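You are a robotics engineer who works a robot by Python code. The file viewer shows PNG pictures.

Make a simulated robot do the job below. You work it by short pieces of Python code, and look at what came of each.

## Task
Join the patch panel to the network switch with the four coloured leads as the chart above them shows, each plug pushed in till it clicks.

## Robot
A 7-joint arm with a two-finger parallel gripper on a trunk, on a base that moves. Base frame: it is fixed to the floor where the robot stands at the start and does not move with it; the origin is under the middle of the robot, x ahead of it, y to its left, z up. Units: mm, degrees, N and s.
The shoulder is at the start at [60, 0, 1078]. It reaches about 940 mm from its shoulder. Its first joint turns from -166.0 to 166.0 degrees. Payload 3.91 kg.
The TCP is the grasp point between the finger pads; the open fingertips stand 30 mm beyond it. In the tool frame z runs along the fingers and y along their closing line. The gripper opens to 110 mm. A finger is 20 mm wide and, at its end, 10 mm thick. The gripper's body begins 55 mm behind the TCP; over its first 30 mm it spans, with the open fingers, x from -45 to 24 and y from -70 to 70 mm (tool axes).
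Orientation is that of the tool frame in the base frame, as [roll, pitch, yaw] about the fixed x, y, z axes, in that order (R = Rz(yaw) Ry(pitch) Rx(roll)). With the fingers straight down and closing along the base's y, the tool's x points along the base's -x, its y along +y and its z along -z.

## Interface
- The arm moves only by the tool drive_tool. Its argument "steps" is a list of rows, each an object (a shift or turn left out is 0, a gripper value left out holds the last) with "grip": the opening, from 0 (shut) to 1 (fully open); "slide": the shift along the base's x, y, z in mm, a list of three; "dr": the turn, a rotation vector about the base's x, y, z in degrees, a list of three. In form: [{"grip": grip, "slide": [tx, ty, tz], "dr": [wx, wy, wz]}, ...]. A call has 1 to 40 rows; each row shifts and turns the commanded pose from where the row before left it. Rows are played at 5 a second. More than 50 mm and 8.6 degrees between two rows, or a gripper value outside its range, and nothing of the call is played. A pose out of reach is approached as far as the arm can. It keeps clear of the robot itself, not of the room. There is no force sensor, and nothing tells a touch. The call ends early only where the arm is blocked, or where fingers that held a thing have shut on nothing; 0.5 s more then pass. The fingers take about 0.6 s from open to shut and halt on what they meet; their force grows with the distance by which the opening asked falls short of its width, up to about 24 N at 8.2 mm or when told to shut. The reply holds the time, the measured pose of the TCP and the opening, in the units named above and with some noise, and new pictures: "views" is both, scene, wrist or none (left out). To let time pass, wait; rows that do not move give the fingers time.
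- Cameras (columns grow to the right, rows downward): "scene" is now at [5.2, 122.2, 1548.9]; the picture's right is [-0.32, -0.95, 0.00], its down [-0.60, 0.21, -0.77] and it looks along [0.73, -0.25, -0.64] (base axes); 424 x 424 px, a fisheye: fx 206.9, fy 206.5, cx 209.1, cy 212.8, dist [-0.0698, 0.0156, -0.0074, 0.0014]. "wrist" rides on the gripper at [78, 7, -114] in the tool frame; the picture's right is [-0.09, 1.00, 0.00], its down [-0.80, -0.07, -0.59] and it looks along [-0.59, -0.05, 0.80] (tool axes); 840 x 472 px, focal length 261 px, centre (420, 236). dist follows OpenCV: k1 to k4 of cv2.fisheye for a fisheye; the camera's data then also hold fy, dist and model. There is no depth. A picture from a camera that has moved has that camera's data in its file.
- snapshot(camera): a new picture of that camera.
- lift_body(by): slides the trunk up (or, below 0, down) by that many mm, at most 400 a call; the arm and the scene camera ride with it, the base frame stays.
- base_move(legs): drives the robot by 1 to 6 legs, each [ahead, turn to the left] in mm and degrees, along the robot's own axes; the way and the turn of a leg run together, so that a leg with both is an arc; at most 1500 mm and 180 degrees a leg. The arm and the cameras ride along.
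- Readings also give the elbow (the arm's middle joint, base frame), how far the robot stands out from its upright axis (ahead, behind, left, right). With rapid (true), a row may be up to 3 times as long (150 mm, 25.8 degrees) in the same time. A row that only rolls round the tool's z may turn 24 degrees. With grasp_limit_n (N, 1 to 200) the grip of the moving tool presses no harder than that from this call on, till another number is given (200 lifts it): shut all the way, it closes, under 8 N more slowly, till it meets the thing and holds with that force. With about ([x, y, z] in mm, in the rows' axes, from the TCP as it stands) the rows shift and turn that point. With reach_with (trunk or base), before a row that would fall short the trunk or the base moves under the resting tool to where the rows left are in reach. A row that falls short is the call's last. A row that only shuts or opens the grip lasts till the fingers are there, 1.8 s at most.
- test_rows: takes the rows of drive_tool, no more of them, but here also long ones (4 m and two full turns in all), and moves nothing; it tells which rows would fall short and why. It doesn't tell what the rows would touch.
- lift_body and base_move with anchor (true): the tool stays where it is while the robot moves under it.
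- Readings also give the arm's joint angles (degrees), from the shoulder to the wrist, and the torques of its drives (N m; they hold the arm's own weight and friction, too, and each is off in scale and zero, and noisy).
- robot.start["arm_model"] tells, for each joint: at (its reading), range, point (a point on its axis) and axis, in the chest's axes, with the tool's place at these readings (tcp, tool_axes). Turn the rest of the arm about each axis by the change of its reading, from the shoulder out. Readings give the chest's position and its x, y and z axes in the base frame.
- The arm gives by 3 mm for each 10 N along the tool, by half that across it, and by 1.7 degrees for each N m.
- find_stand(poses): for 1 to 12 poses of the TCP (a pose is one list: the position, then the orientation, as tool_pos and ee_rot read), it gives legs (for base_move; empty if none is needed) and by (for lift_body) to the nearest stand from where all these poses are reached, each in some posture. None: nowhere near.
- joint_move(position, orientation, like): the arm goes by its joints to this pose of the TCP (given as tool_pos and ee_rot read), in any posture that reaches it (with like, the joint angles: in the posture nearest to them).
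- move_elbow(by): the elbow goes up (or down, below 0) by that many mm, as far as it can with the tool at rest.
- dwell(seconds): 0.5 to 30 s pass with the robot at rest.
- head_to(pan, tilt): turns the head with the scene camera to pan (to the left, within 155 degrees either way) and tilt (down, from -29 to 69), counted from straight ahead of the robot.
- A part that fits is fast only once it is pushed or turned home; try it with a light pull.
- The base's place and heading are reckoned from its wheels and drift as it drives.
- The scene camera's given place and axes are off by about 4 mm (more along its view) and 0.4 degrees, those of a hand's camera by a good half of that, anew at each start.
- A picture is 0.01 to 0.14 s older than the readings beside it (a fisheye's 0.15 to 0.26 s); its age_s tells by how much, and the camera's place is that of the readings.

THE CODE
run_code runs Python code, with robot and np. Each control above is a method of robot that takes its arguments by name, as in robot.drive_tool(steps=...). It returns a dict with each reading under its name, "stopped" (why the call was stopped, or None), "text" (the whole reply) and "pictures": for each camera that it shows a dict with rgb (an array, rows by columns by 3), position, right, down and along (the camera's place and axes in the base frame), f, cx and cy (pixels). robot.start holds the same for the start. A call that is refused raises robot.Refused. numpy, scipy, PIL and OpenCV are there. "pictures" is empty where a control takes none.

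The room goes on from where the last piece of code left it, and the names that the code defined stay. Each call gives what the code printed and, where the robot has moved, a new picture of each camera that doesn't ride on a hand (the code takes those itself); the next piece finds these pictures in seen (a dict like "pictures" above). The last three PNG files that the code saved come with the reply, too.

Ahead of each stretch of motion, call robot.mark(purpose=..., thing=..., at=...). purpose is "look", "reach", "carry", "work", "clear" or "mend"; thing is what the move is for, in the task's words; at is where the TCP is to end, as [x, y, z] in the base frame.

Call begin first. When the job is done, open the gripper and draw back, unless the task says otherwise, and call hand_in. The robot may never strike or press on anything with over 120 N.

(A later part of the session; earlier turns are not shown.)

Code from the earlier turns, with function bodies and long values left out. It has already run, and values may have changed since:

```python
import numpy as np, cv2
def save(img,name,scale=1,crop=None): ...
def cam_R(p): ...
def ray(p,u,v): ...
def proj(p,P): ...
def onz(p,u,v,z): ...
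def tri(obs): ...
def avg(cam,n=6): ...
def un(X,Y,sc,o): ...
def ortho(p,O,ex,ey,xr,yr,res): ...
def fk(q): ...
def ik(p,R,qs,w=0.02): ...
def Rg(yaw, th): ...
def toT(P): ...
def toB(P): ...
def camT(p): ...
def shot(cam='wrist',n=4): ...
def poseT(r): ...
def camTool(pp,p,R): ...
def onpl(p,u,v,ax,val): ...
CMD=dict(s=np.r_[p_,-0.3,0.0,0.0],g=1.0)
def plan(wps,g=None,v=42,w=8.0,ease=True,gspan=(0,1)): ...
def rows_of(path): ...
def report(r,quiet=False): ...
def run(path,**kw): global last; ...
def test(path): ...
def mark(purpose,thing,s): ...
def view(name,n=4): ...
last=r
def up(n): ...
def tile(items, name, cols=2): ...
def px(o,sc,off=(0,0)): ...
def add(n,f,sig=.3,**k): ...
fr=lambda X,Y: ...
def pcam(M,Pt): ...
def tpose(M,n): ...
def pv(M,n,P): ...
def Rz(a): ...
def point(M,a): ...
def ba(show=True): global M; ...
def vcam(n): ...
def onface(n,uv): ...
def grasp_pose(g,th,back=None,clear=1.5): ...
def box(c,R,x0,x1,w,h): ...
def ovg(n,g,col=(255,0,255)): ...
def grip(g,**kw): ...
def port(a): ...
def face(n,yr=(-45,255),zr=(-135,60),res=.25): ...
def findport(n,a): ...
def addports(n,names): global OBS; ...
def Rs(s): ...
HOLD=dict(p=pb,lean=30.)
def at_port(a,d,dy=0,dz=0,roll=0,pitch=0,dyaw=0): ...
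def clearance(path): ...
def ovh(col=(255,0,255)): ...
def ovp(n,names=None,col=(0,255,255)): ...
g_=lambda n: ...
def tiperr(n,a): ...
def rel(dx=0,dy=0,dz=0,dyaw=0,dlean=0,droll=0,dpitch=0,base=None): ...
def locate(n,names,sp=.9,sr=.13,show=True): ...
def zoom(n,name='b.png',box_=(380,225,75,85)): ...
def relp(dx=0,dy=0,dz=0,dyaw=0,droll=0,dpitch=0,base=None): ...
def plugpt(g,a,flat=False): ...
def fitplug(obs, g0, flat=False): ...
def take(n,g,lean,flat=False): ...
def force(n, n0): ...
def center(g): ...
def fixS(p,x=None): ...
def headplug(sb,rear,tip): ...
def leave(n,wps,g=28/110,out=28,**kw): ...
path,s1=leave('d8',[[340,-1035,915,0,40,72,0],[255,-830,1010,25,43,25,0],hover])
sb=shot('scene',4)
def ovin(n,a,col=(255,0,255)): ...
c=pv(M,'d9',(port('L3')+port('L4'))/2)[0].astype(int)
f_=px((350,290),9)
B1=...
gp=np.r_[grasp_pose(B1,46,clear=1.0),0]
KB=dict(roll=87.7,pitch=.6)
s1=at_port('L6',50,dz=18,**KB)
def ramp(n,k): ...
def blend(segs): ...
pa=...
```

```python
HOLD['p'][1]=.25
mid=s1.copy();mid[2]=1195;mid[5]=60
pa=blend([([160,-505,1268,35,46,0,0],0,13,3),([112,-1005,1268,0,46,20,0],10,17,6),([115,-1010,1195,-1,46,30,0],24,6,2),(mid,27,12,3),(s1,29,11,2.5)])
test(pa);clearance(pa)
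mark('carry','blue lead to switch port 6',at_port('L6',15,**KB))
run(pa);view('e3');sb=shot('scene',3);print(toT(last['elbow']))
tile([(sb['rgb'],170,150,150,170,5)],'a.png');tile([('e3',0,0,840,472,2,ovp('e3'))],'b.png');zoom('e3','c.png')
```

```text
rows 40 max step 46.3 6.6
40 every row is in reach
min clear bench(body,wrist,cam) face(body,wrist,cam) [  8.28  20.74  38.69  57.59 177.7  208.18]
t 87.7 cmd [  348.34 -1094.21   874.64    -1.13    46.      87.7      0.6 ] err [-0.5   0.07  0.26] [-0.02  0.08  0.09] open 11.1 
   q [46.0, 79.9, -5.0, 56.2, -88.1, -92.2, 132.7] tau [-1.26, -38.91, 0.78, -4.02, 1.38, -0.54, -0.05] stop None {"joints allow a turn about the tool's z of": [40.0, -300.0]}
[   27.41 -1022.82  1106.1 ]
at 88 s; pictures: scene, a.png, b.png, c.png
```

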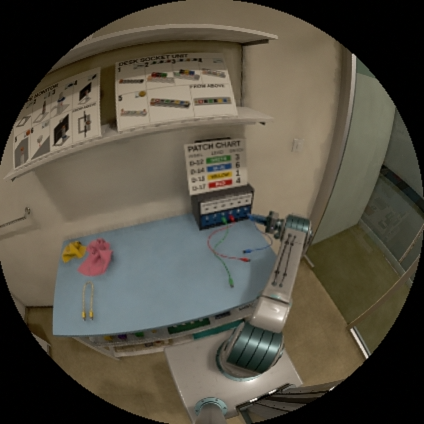

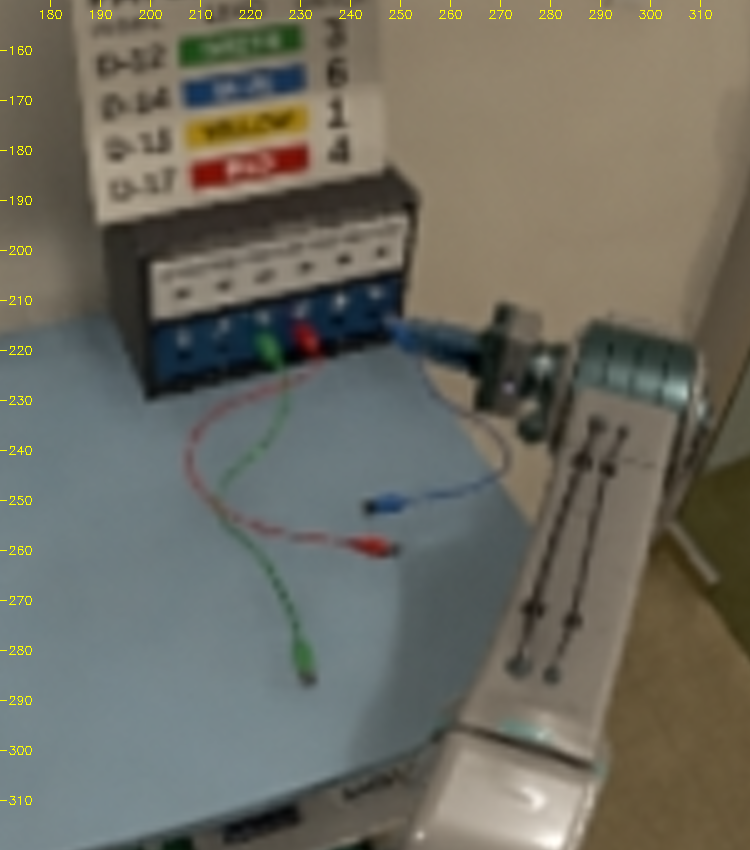

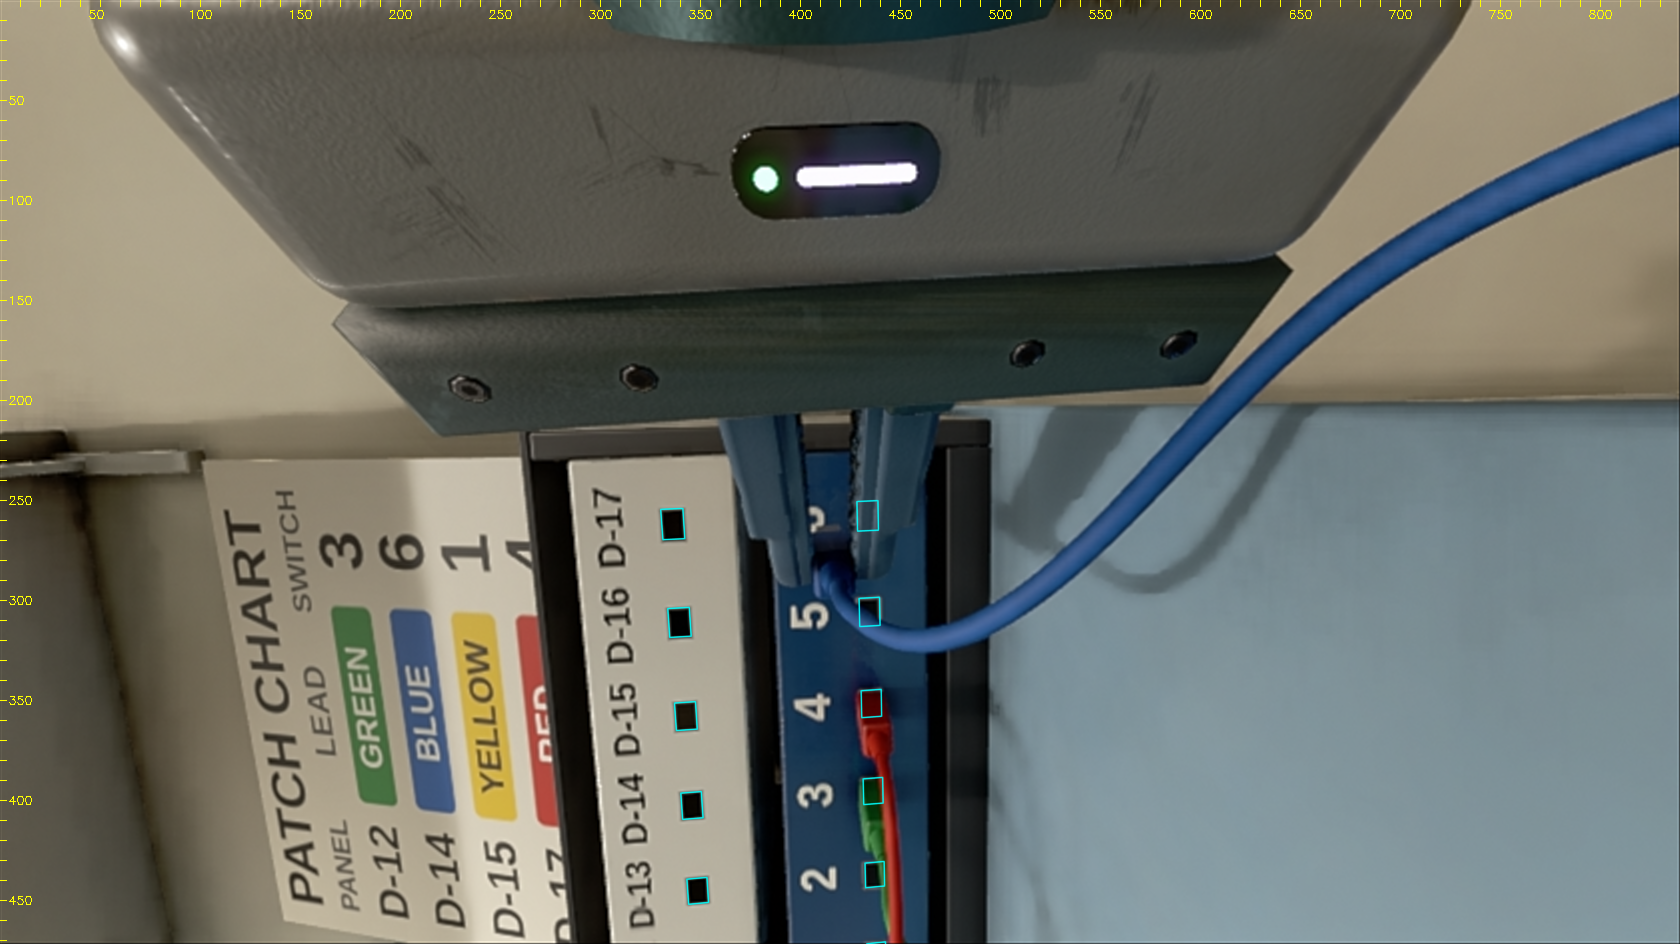

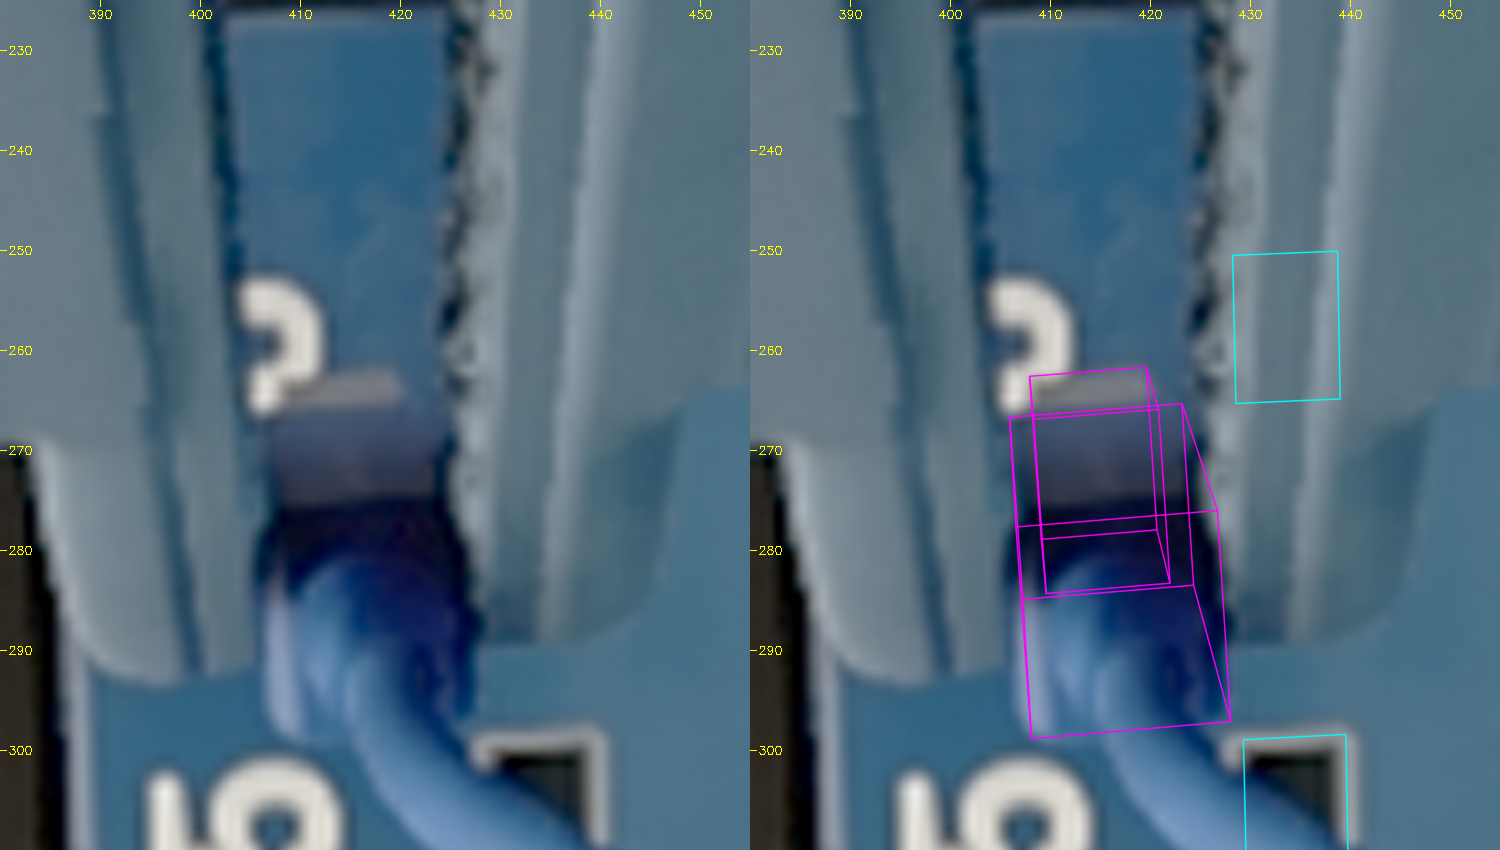

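```python
NM=['U3','U4','U5','U6']
locate('e3',NM+['U2'])
run(plan([at_port('L6',30,dy=-.8,dz=.8,**KB),at_port('L6',18.5,dy=-.8,dz=-.2,**KB)],v=12));view('e4')
NM=['U4','U5','U6','U3']
locate('e4',NM);e=tiperr('e4','L6');zoom('e4');tile([('e4',0,0,840,472,1.5,ovp('e4'))],'a.png')
```

```text
e3 dev [-0.56 -0.8   0.06 -0.05  0.07  0.08] res px 0.08 [4, 5, 4, 4, 5]
t 89.0 cmd [  379.81 -1095.65   856.09    -1.13    46.      87.7      0.6 ] err [-1.04 -1.11  0.01] [-0.02  0.08  0.19] open 11.1 
   q [44.7, 86.9, -4.5, 43.3, -87.1, -90.2, 138.7] tau [-0.96, -39.73, 1.14, -4.31, 1.65, -0.46, -0.05] stop None {"joints allow a turn about the tool's z of": [30.0, -310.0]}
e4 dev [-0.37 -0.48  0.7  -0.09  0.07  0.11] res px 0.06 [6, 5, 5, 5]
tip rel port [-5.19 -1.25  0.32] axis deg [ 0.05 -0.65]
at 89 s; pictures: scene, b.png, a.png
```

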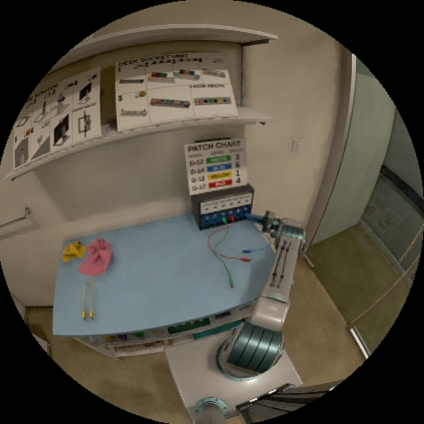

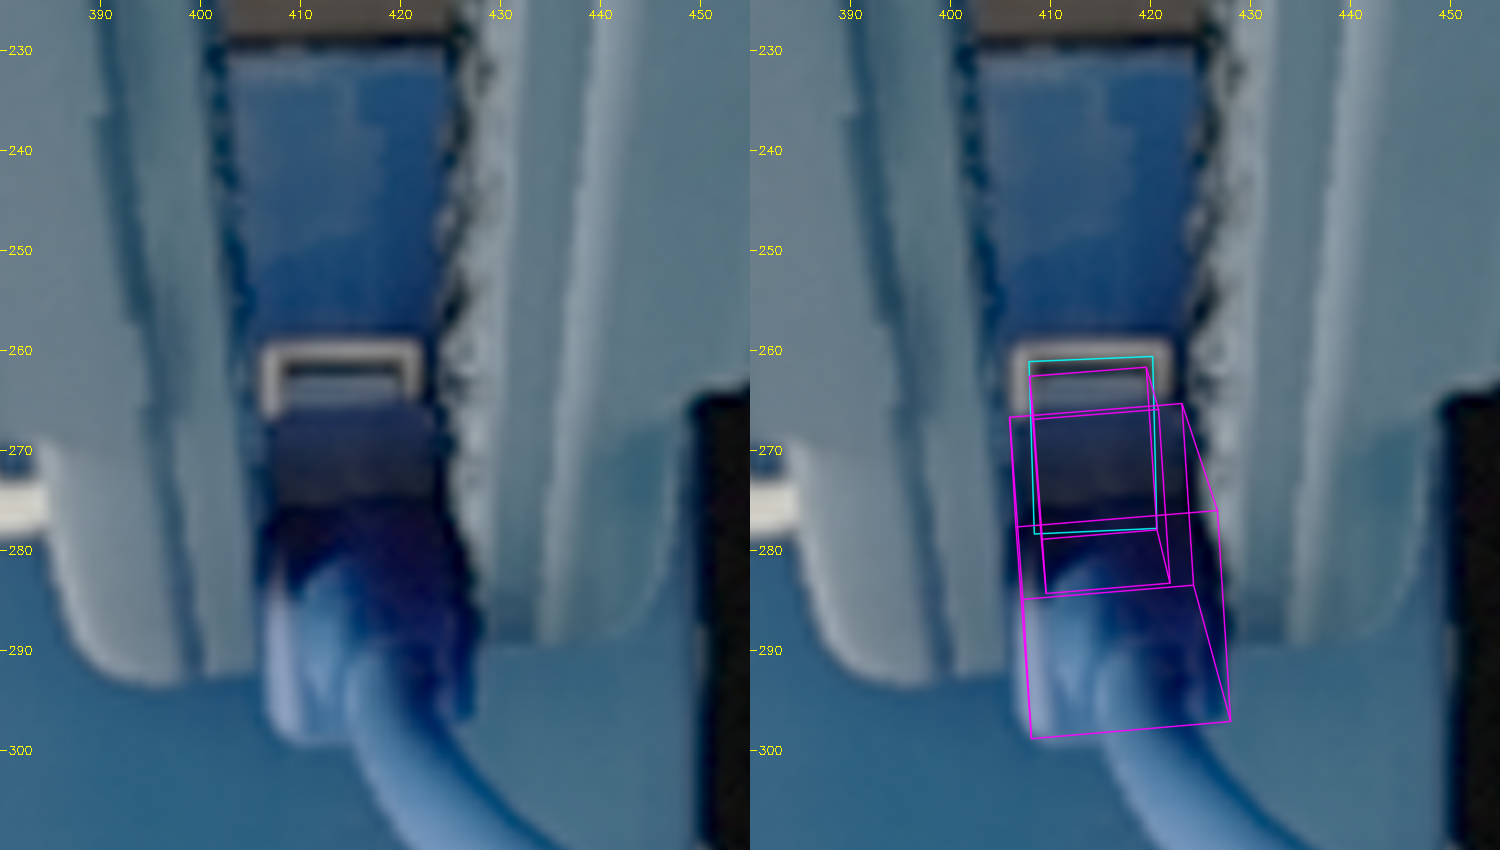

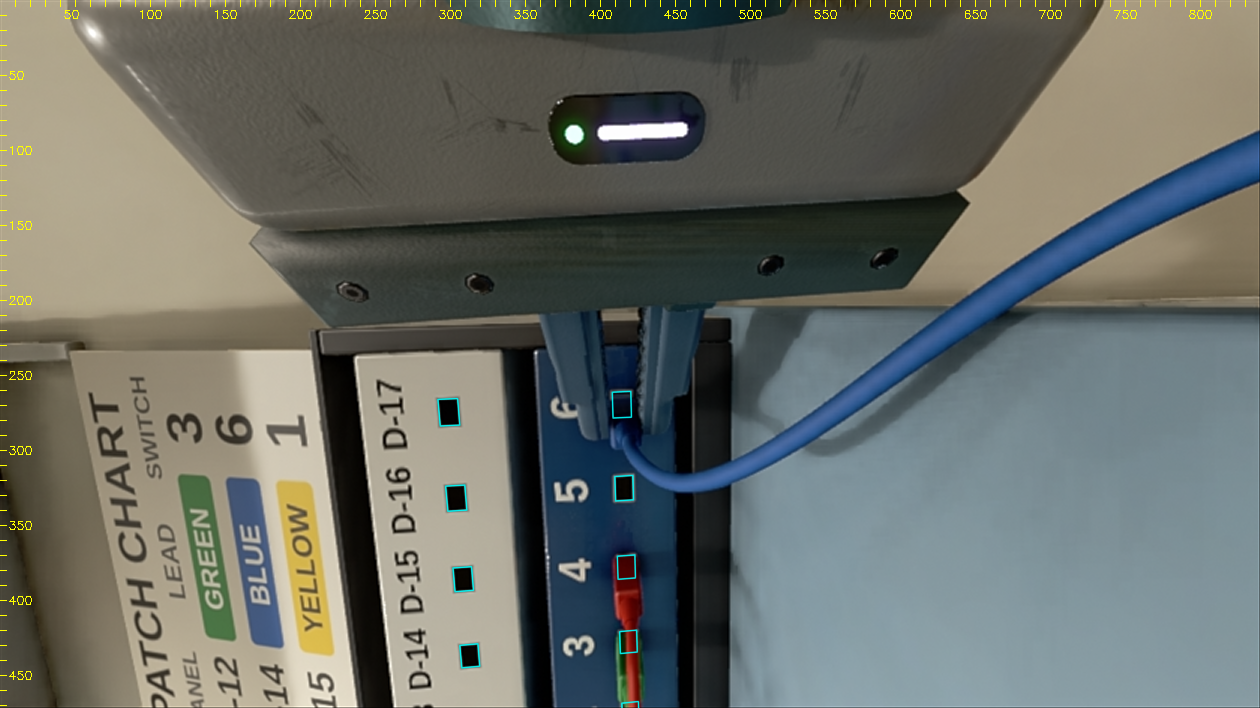

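```python
mark('work','blue plug into switch port 6',relp(18.5))
run(plan([relp(3,.45,-.1),relp(10,.45,-.1)],v=3));view('e5')
locate('e5',NM);e=tiperr('e5','L6');F=force('e5','e4');zoom('e5')
if e[0]>2.5:
    run(plan([relp(13-e[0]+M['d_e5'][0]+9.3)],v=3.5));view('e6')
    locate('e6',NM[:3]);e=tiperr('e6','L6');force('e6','e4');zoom('e6','c.png')
```

```text
t 90.4 cmd [  389.82 -1095.39   855.99    -1.13    46.      87.7      0.6 ] err [-2.39 -0.35 -0.79] [-0.03 -0.06  0.39] open 11.1 
   q [44.3, 88.6, -4.4, 39.4, -87.0, -89.9, 140.9] tau [-2.37, -40.07, 1.54, -4.53, 2.11, 0.22, -0.04] stop None {"joints allow a turn about the tool's z of": [30.0, -310.0]}
e5 dev [-2.25 -0.8   0.51 -0.03 -0.08  0.35] res px 0.05 [6, 6, 6, 6]
tip rel port [ 2.84 -0.96  0.17] axis deg [ 0.3 -0.5]
force N [ 4.49 -0.29 -0.56]
t 92.0 cmd [  407.02 -1095.73   855.99    -1.13    46.      87.7      0.6 ] err [-10.02  -1.75   0.41] [0.12 0.21 1.29] open 11.2 
   q [44.1, 92.8, -4.5, 30.3, -87.2, -90.0, 146.0] tau [-6.88, -44.55, 3.03, -6.99, 5.43, 3.27, 0.03] stop None {"joints allow a turn about the tool's z of": [20.0, -320.0]}
e6 dev [-11.14  -1.53   0.58   0.04   0.19   1.3 ] res px 0.05 [6, 7, 6]
tip rel port [10.78 -1.11  0.06] axis deg [ 1.24 -0.77]
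force N [24.86 -4.76  2.27]
at 92 s; pictures: scene, b.png, c.png
```

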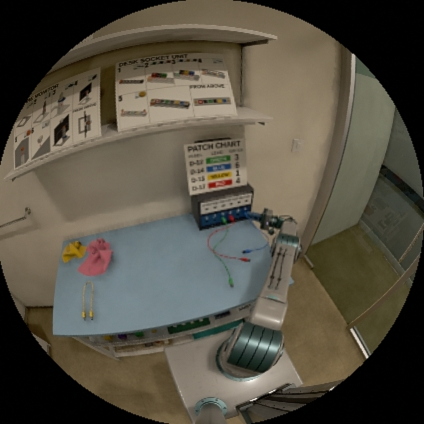

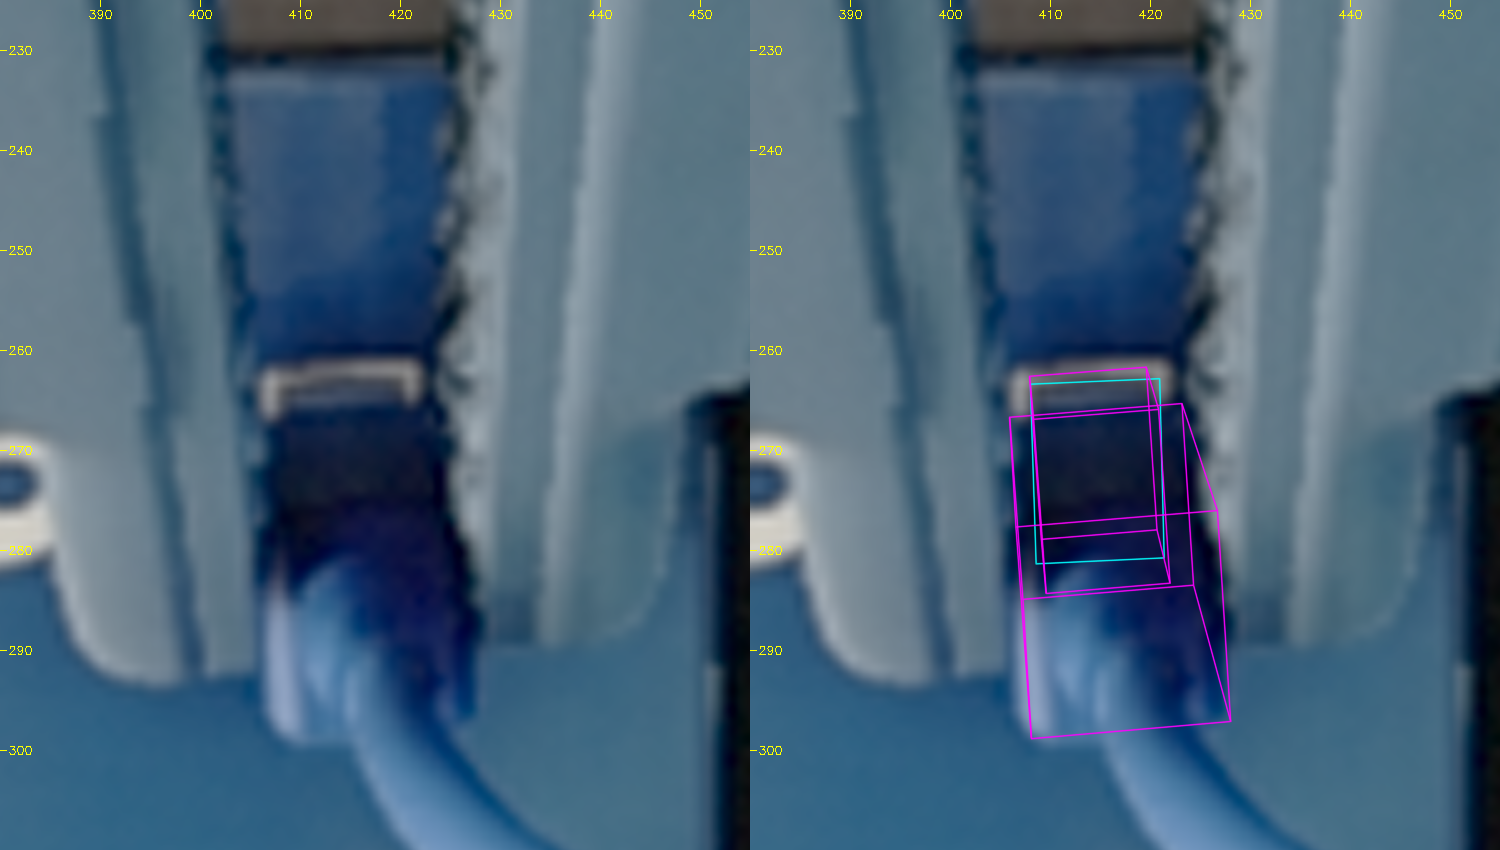

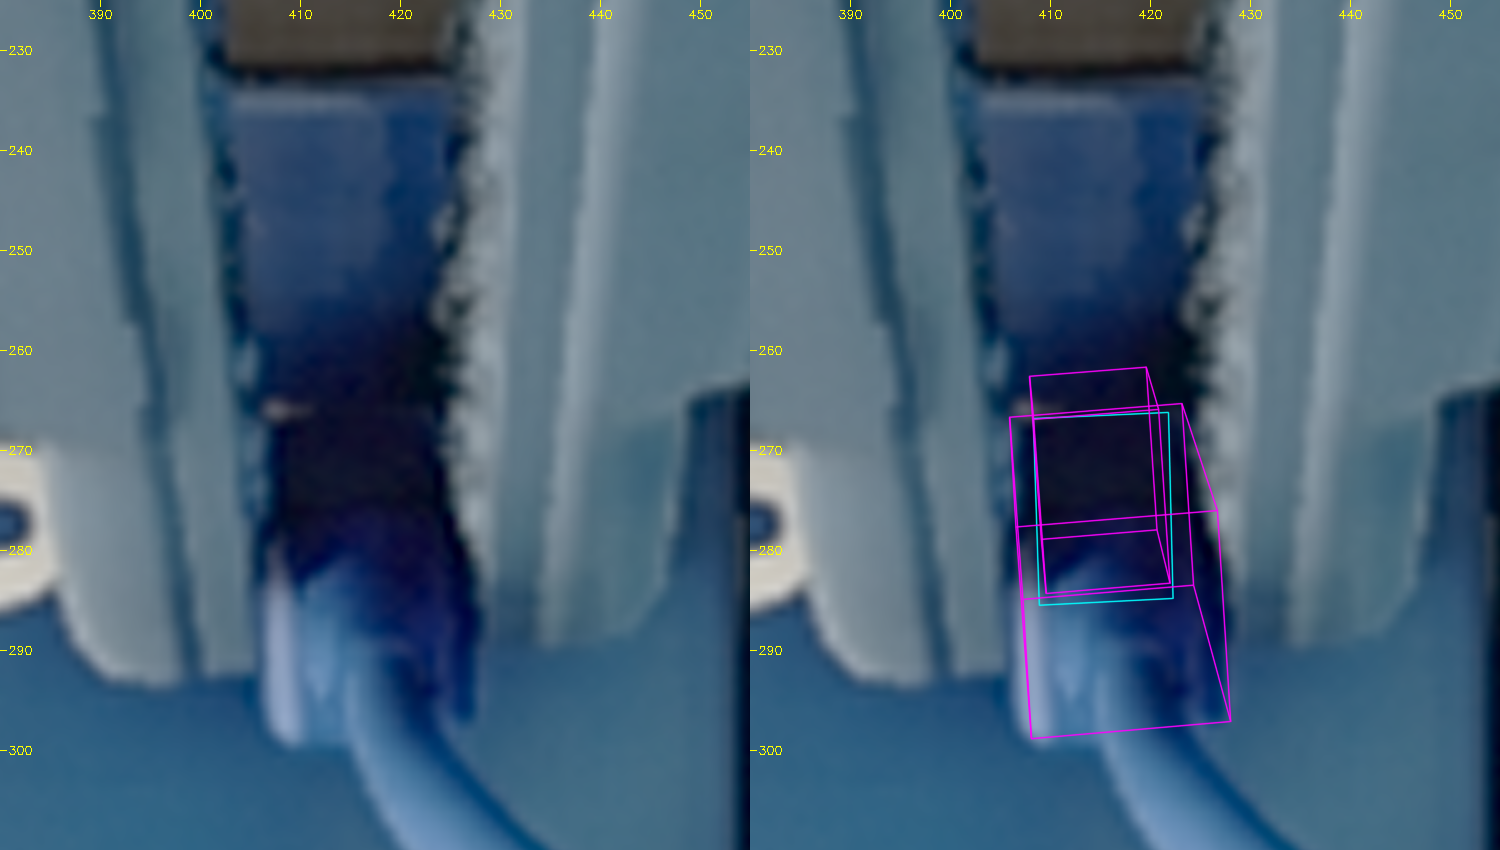

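```python
s_=relp(M['d_e6'][0]-5.3,-.5,.2)
mark('work','blue plug: light pull to check the latch',s_)
run(plan([s_],v=6));view('e7')
locate('e7',NM[:3]);e=tiperr('e7','L6');force('e7','e4');zoom('e7')
sb=shot('scene',6);tile([(sb['rgb'],195,190,95,105,10)],'a.png');tile([('e7',0,0,840,472,1.5)],'c.png')
```

```text
t 93.2 cmd [  390.57 -1095.91   856.19    -1.13    46.      87.7      0.6 ] err [ 4.61 -0.5  -0.29] [-0.16  0.08 -0.31] open 11.1 
   q [44.1, 89.0, -4.4, 38.5, -86.3, -88.9, 141.4] tau [2.45, -37.07, -0.03, -3.67, -0.06, -1.72, 0.01] stop None {"joints allow a turn about the tool's z of": [30.0, -310.0]}
e7 dev [ 4.68 -0.21  0.51 -0.18  0.07 -0.32] res px 0.06 [6, 6, 6]
tip rel port [10.8  -1.28  0.2 ] axis deg [-0.38 -0.64]
force N [-10.65   1.02  -1.14]
at 93 s; pictures: scene, b.png, a.png, c.png
```

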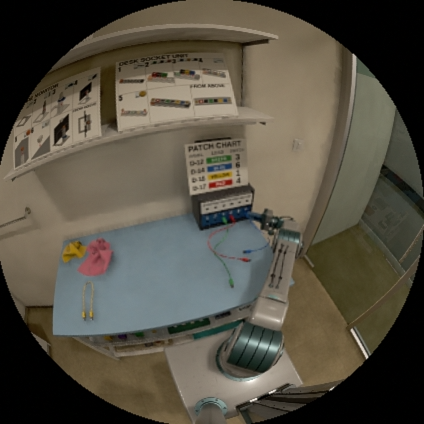

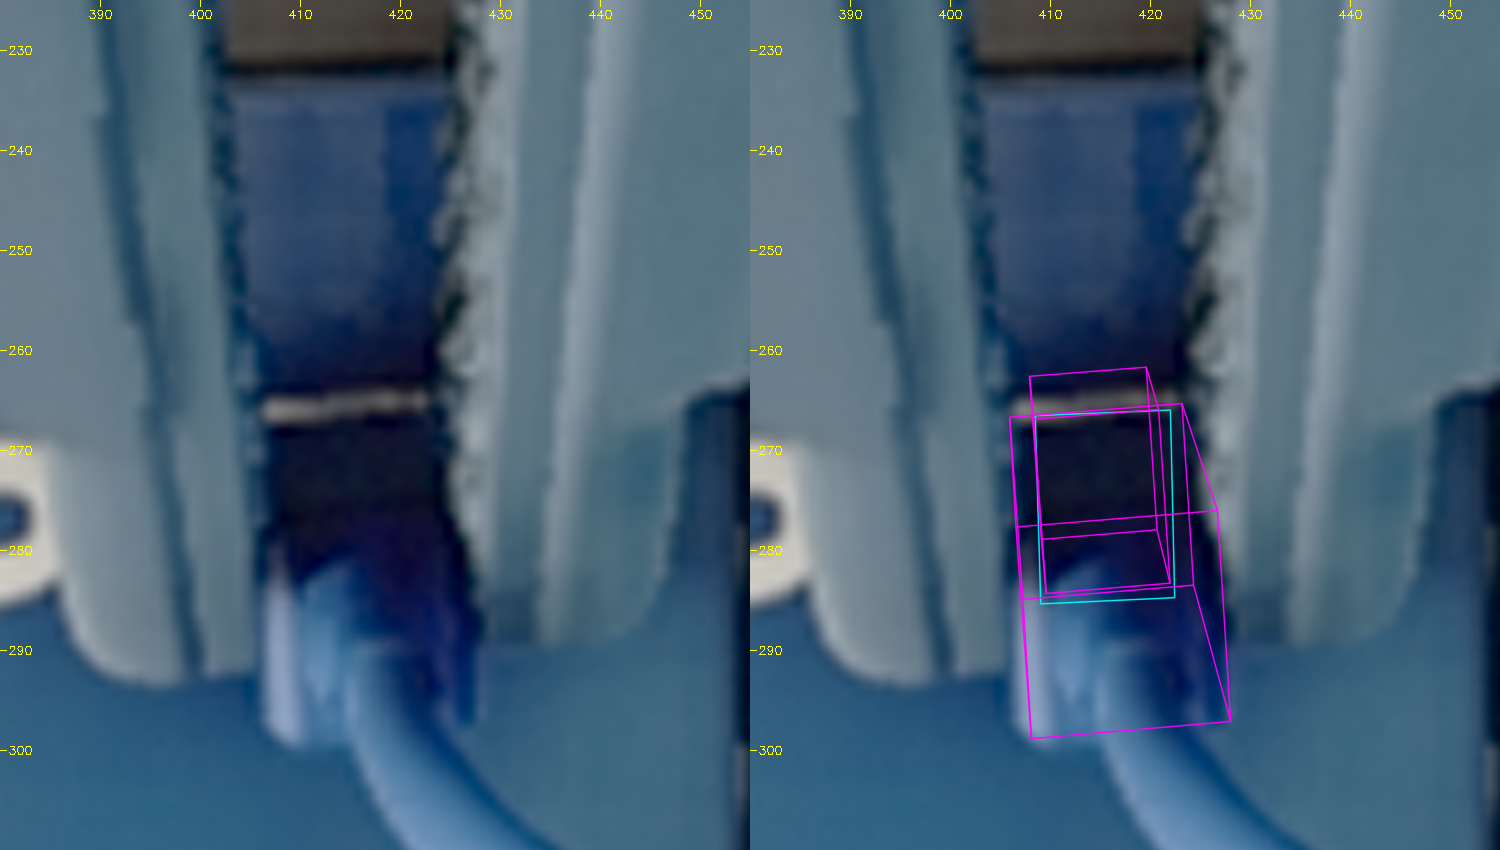

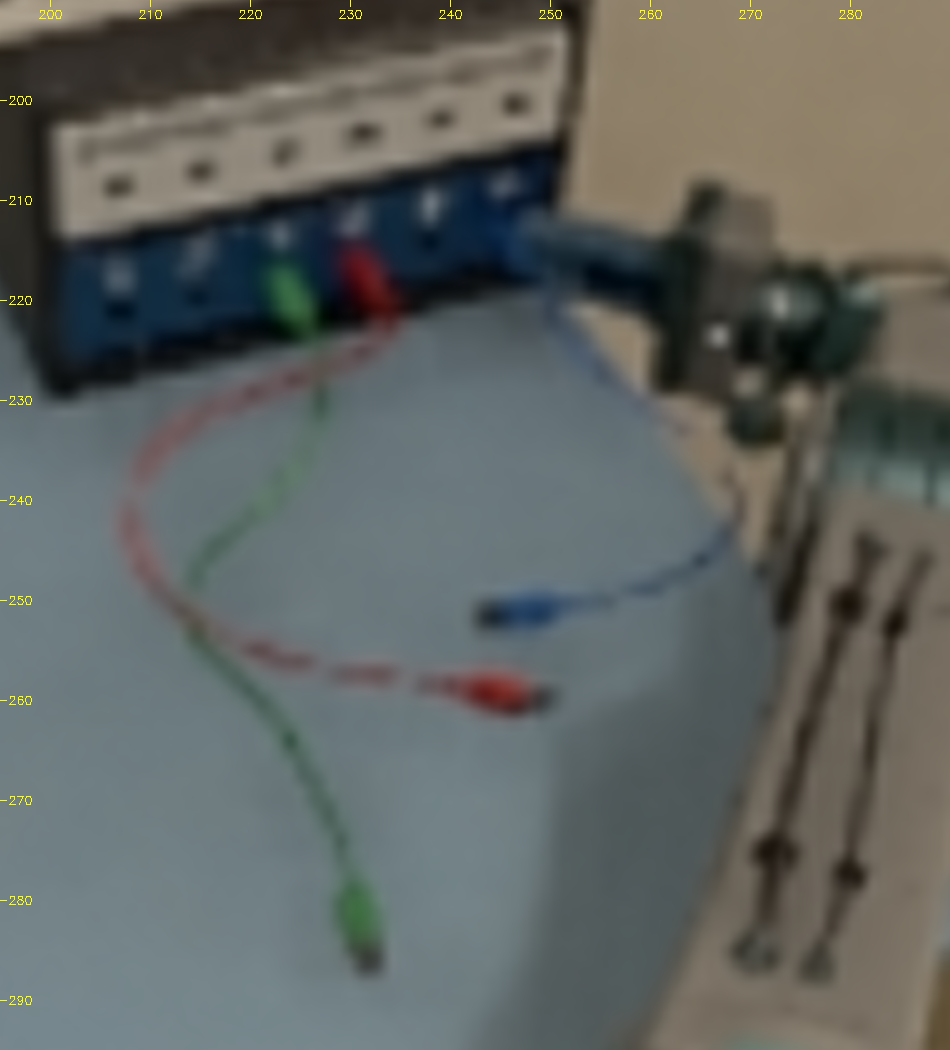

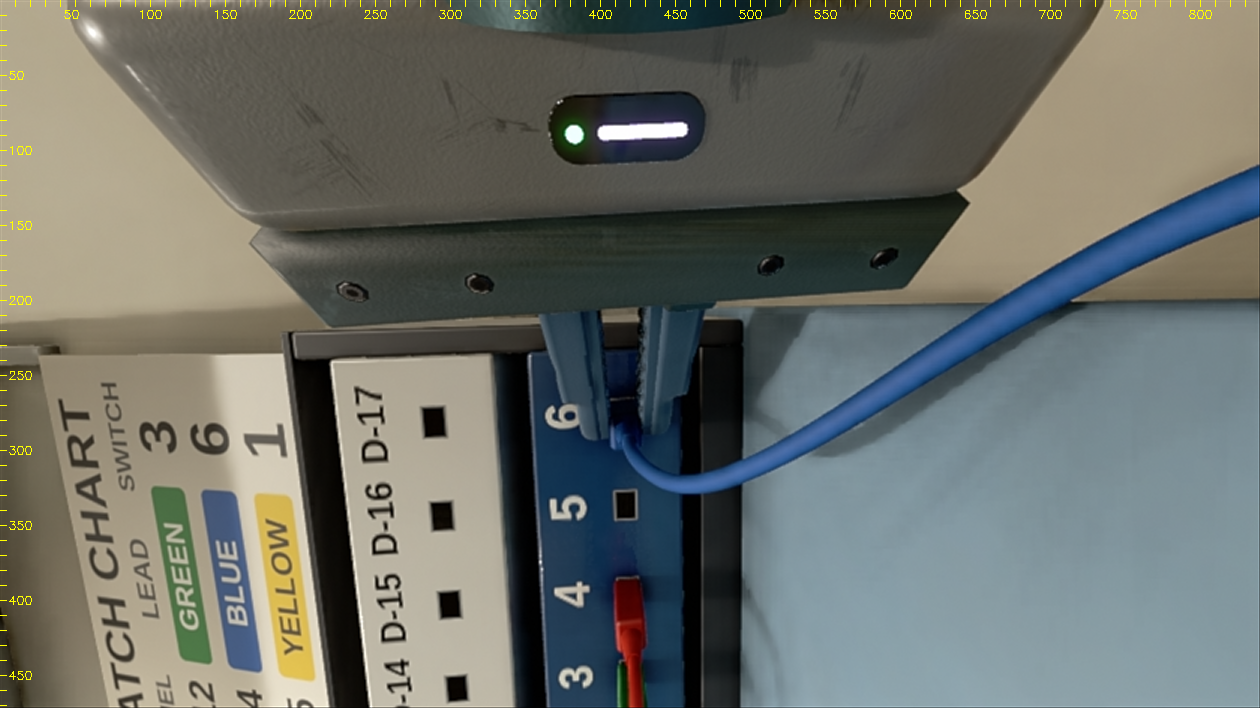

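```python
f_=px((195,190),10);R1=headplug(sb,f_(462,687),f_(555,702));B2=headplug(sb,f_(560,608),f_(472,617));G1=headplug(sb,f_(352,887),f_(370,975))
gp=np.r_[grasp_pose(R1,30),0];hover=gp.copy();hover[:3]+=[0,0,55]-8*Rz(R1[2])[:,0]
path,s1=leave('e7',[[335,-1105,925,-8,42,70,0],[275,-1030,960,-50,32,28,0],hover],out=26)
q=np.array(last['joint angles'])
for s,g in path[::2]:
    q,e=ik(s[:3]-[-293,-745.3,1078],Rs(s),q);print(s[:6].round(),q.round(),round(e,1))
```

```text
head plug [ 179.04 -963.85 -123.79] len 42.8
head plug [ 225.44 -978.94   75.44] len 42.5
head plug [  87.3  -846.91  166.69] len 43.8
min clear bench(body,wrist,cam) face(body,wrist,cam) [  0.81   2.59  41.8   21.64 120.3  135.62]
23 every row is in reach
[  395. -1096.   856.    -1.    46.    88.] [ 44.  90.  -4.  36. -86. -89. 143.] 0.0
[  384. -1108.   856.    -1.    46.    88.] [ 46.  90.  -5.  35. -87. -90. 143.] 0.0
[  347. -1109.   902.    -5.    44.    78.] [ 45.  74.  -9.  60. -89. -88. 128.] 0.0
[  325. -1100.   933.   -12.    41.    64.] [ 41.  61. -14.  77. -90. -80. 117.] 0.0
[  309. -1083.   946.   -21.    37.    52.] [ 35.  51. -18.  92. -87. -67. 109.] 0.0
[  295. -1062.   955.   -32.    35.    41.] [ 28.  42. -21. 104. -82. -52. 106.] 0.0
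[  282. -1040.   959.   -44.    33.    32.] [ 19.  36. -24. 112. -76. -34. 106.] 0.0
[  266. -1019.   959.   -57.    32.    24.] [  9.  32. -26. 118. -67. -17. 109.] 0.0
[  251. -1000.   953.   -71.    31.    17.] [  3.  31. -25. 119. -60.   2. 114.] 0.0
[ 236. -981.  941.  -85.   31.   11.] [  1.  32. -20. 116. -50.  19. 117.] 0.0
[ 221. -963.  925. -100.   30.    5.] [  0.  35. -17. 112. -40.  32. 121.] 0.0
[ 207. -945.  904. -115.   30.    2.] [  1.  39. -15. 108. -31.  43. 127.] 0.0
[ 199. -935.  890. -124.   30.    0.] [  1.  42. -14. 106. -25.  47. 131.] 0.0
at 93 s; pictures: scene
```

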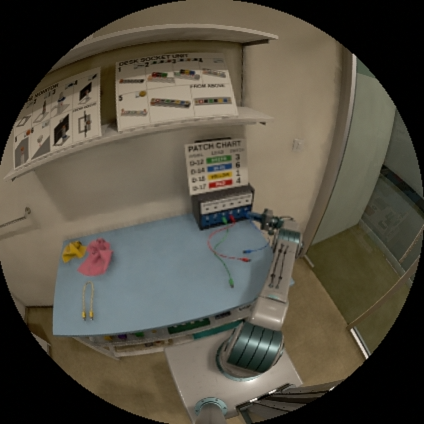

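```python
mark('clear','blue plug in switch port 6',path[5][0])
run(path[:6]);view('e8',2)
mark('reach','red lead, second plug',gp)
run(path[6:]);view('f0');sb=shot('scene',4)
tile([('e8',0,130,840,342,1.5),('f0',0,130,840,342,1.5)],'a.png',1)
tile([('f0',350,290,150,110,9,ovg('f0',R1))],'b.png')
```

```text
t 95.3 cmd [  336.1  -1105.45   923.93    -7.66    42.15    70.64     0.  ] err [-0.92  0.37  0.87] [ 0.03 -0.11  0.08] open 27.7 
   q [42.8, 66.7, -11.6, 69.2, -90.0, -85.1, 122.1] tau [-0.38, -36.31, -0.06, -4.28, 1.19, -0.63, 0.0] stop None {"joints allow a turn about the tool's z of": [50.0, -290.0]}
t 99.6 cmd [ 198.59 -934.63  889.65 -123.79   30.      0.      0.  ] err [-1.35 -0.67  0.85] [-0.23 -0.16 -0.26] open 27.7 
   q [0.3, 41.7, -14.8, 106.4, -25.2, 47.0, 130.9] tau [-0.69, -28.14, -0.81, -3.39, -0.26, 0.58, 0.0] stop None {"joints allow a turn about the tool's z of": [110.0, -330.0]}
at 100 s; pictures: scene, a.png, b.png
```

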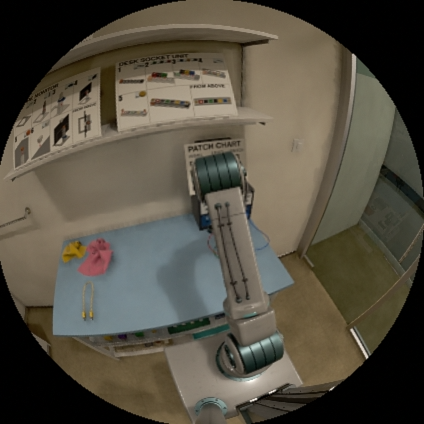

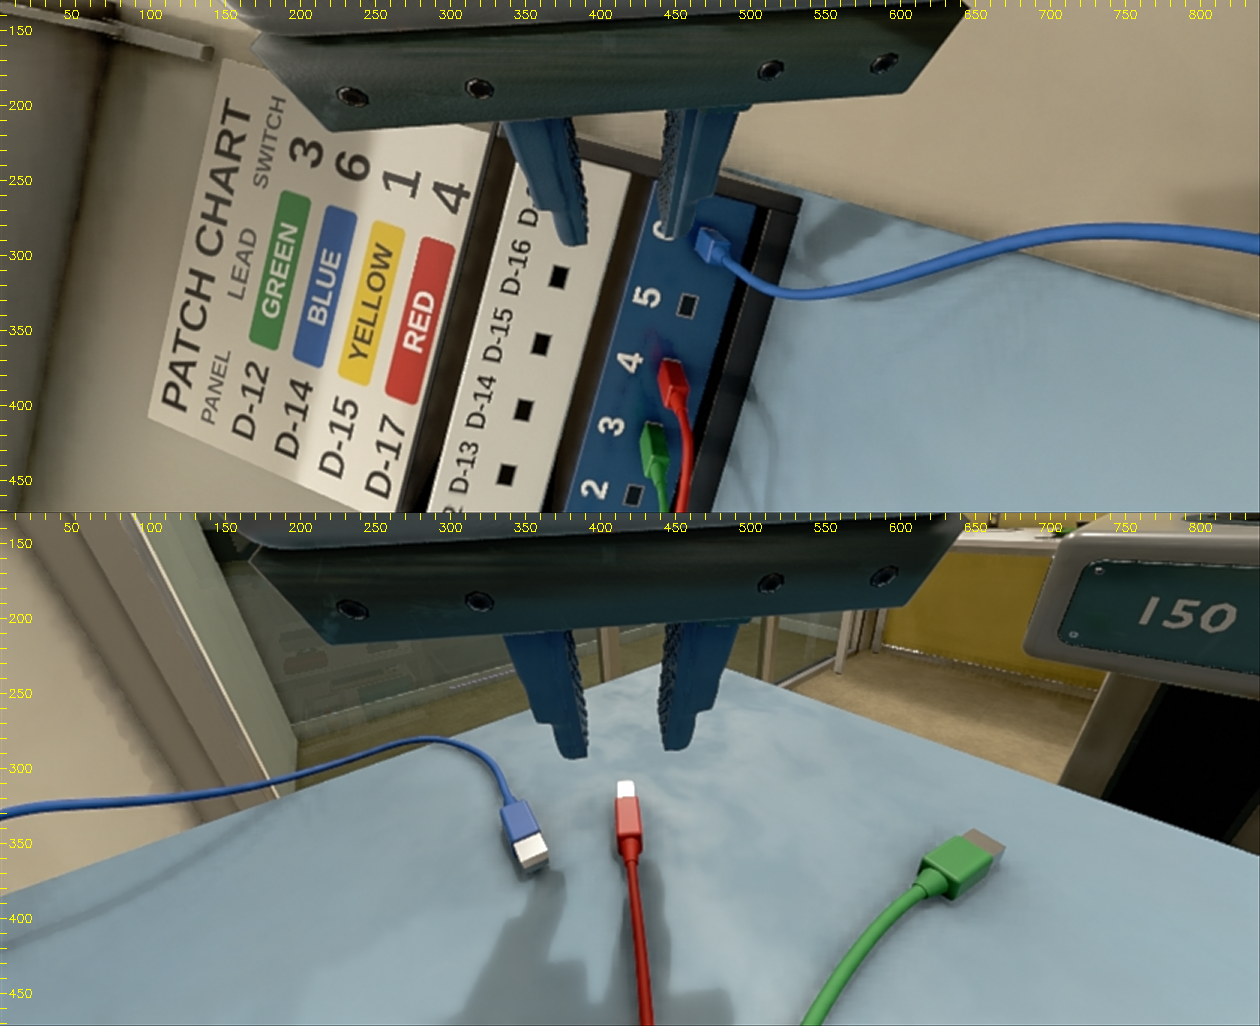

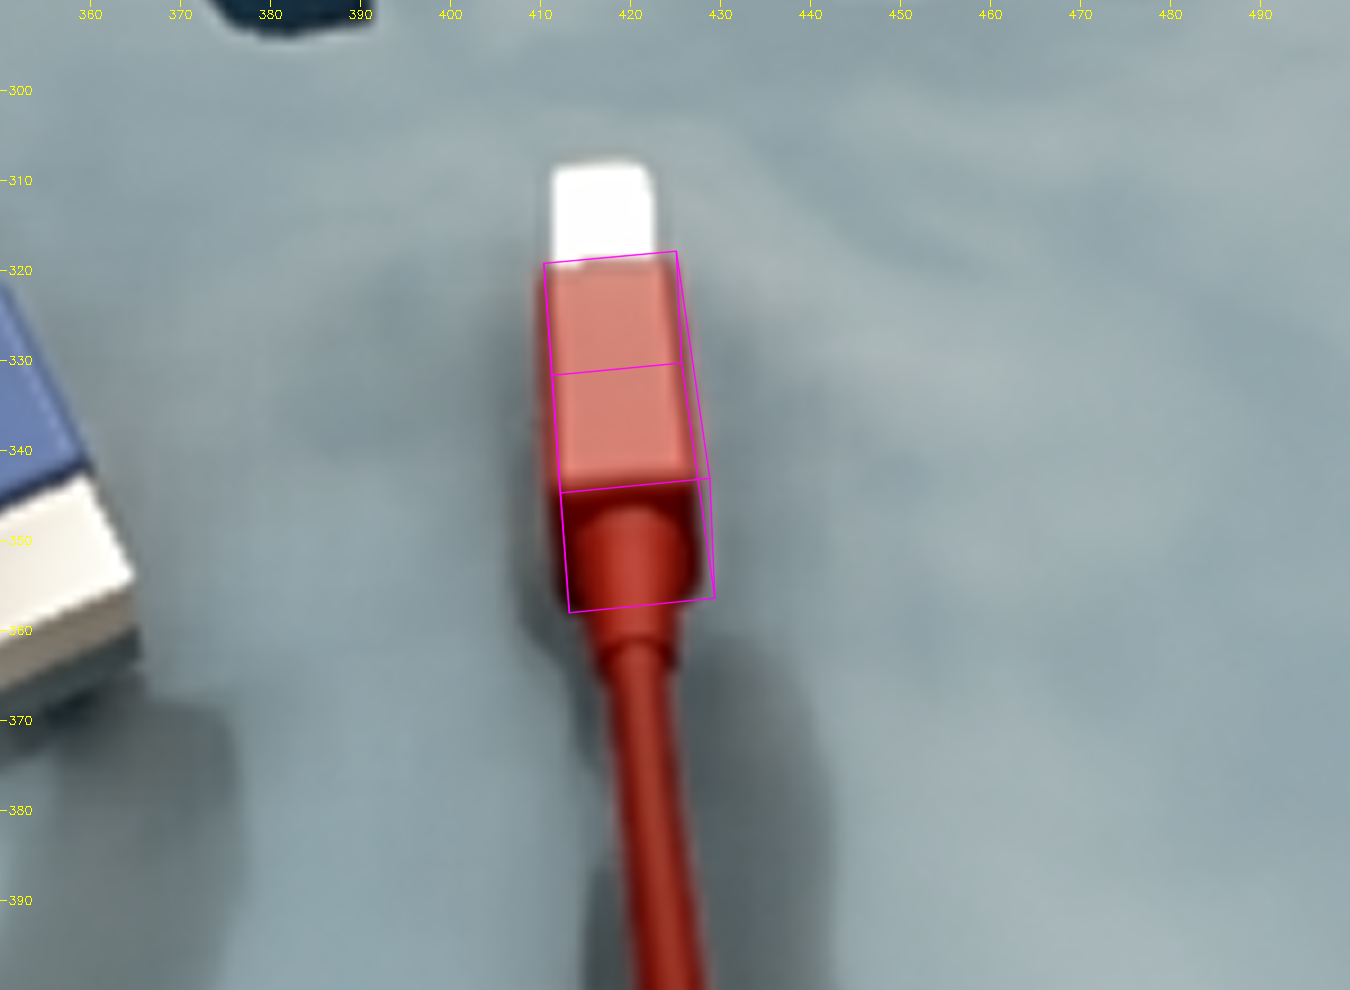

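```python
locate('e8',['U2','U3','U4','U5','L5'])
tile([(g_('e8'),450,270,50,50,12,ovin('e8','L6')),(g_('e8'),420,360,55,55,12,ovin('e8','L4')),('f0',320,305,60,70,10),('f0',595,330,85,70,10)],'c.png')
f_=px((350,290),9)
R1=fitplug([('f0',f_,dict(flt=(537,268),frt=(672,254),blt=(550,491),brt=(701,478),bld=(560,613),brd=(703,597),tip=(600,160)))],R1)
gp=np.r_[grasp_pose(R1,30,clear=1.2),0];print(gp)
mark('reach','red lead, second plug',gp)
run(plan([gp+np.r_[[0,0,16]-1.5*Rz(R1[2])[:,0],0,0,0,0],gp],v=20));view('f1')
tile([('f1',380,235,75,85,10,ovg('f1',R1)),(g_('f1'),380,235,75,85,10)],'a.png');tile([('f1',0,130,840,342,1.5)],'b.png')
```

```text
e8 dev [-0.45  0.4   0.36  0.06 -0.09  0.03] res px 0.04 [5, 5, 5, 4, 4]
plug [ 179.32 -964.03 -124.66] flat False rms px 0.24
[ 194.77 -941.69  834.35 -124.66   30.      0.      0.  ]
t 101.0 cmd [ 194.77 -941.69  834.35 -124.66   30.      0.      0.  ] err [0.7  0.05 0.35] [-0.23 -0.16  0.21] open 27.7 
   q [0.5, 48.7, -15.7, 105.8, -24.9, 41.0, 132.9] tau [-0.82, -29.9, -1.17, -2.44, -0.35, 0.43, 0.0] stop None {"joints allow a turn about the tool's z of": [110.0, -340.0]}
at 101 s; pictures: scene, c.png, a.png, b.png
```

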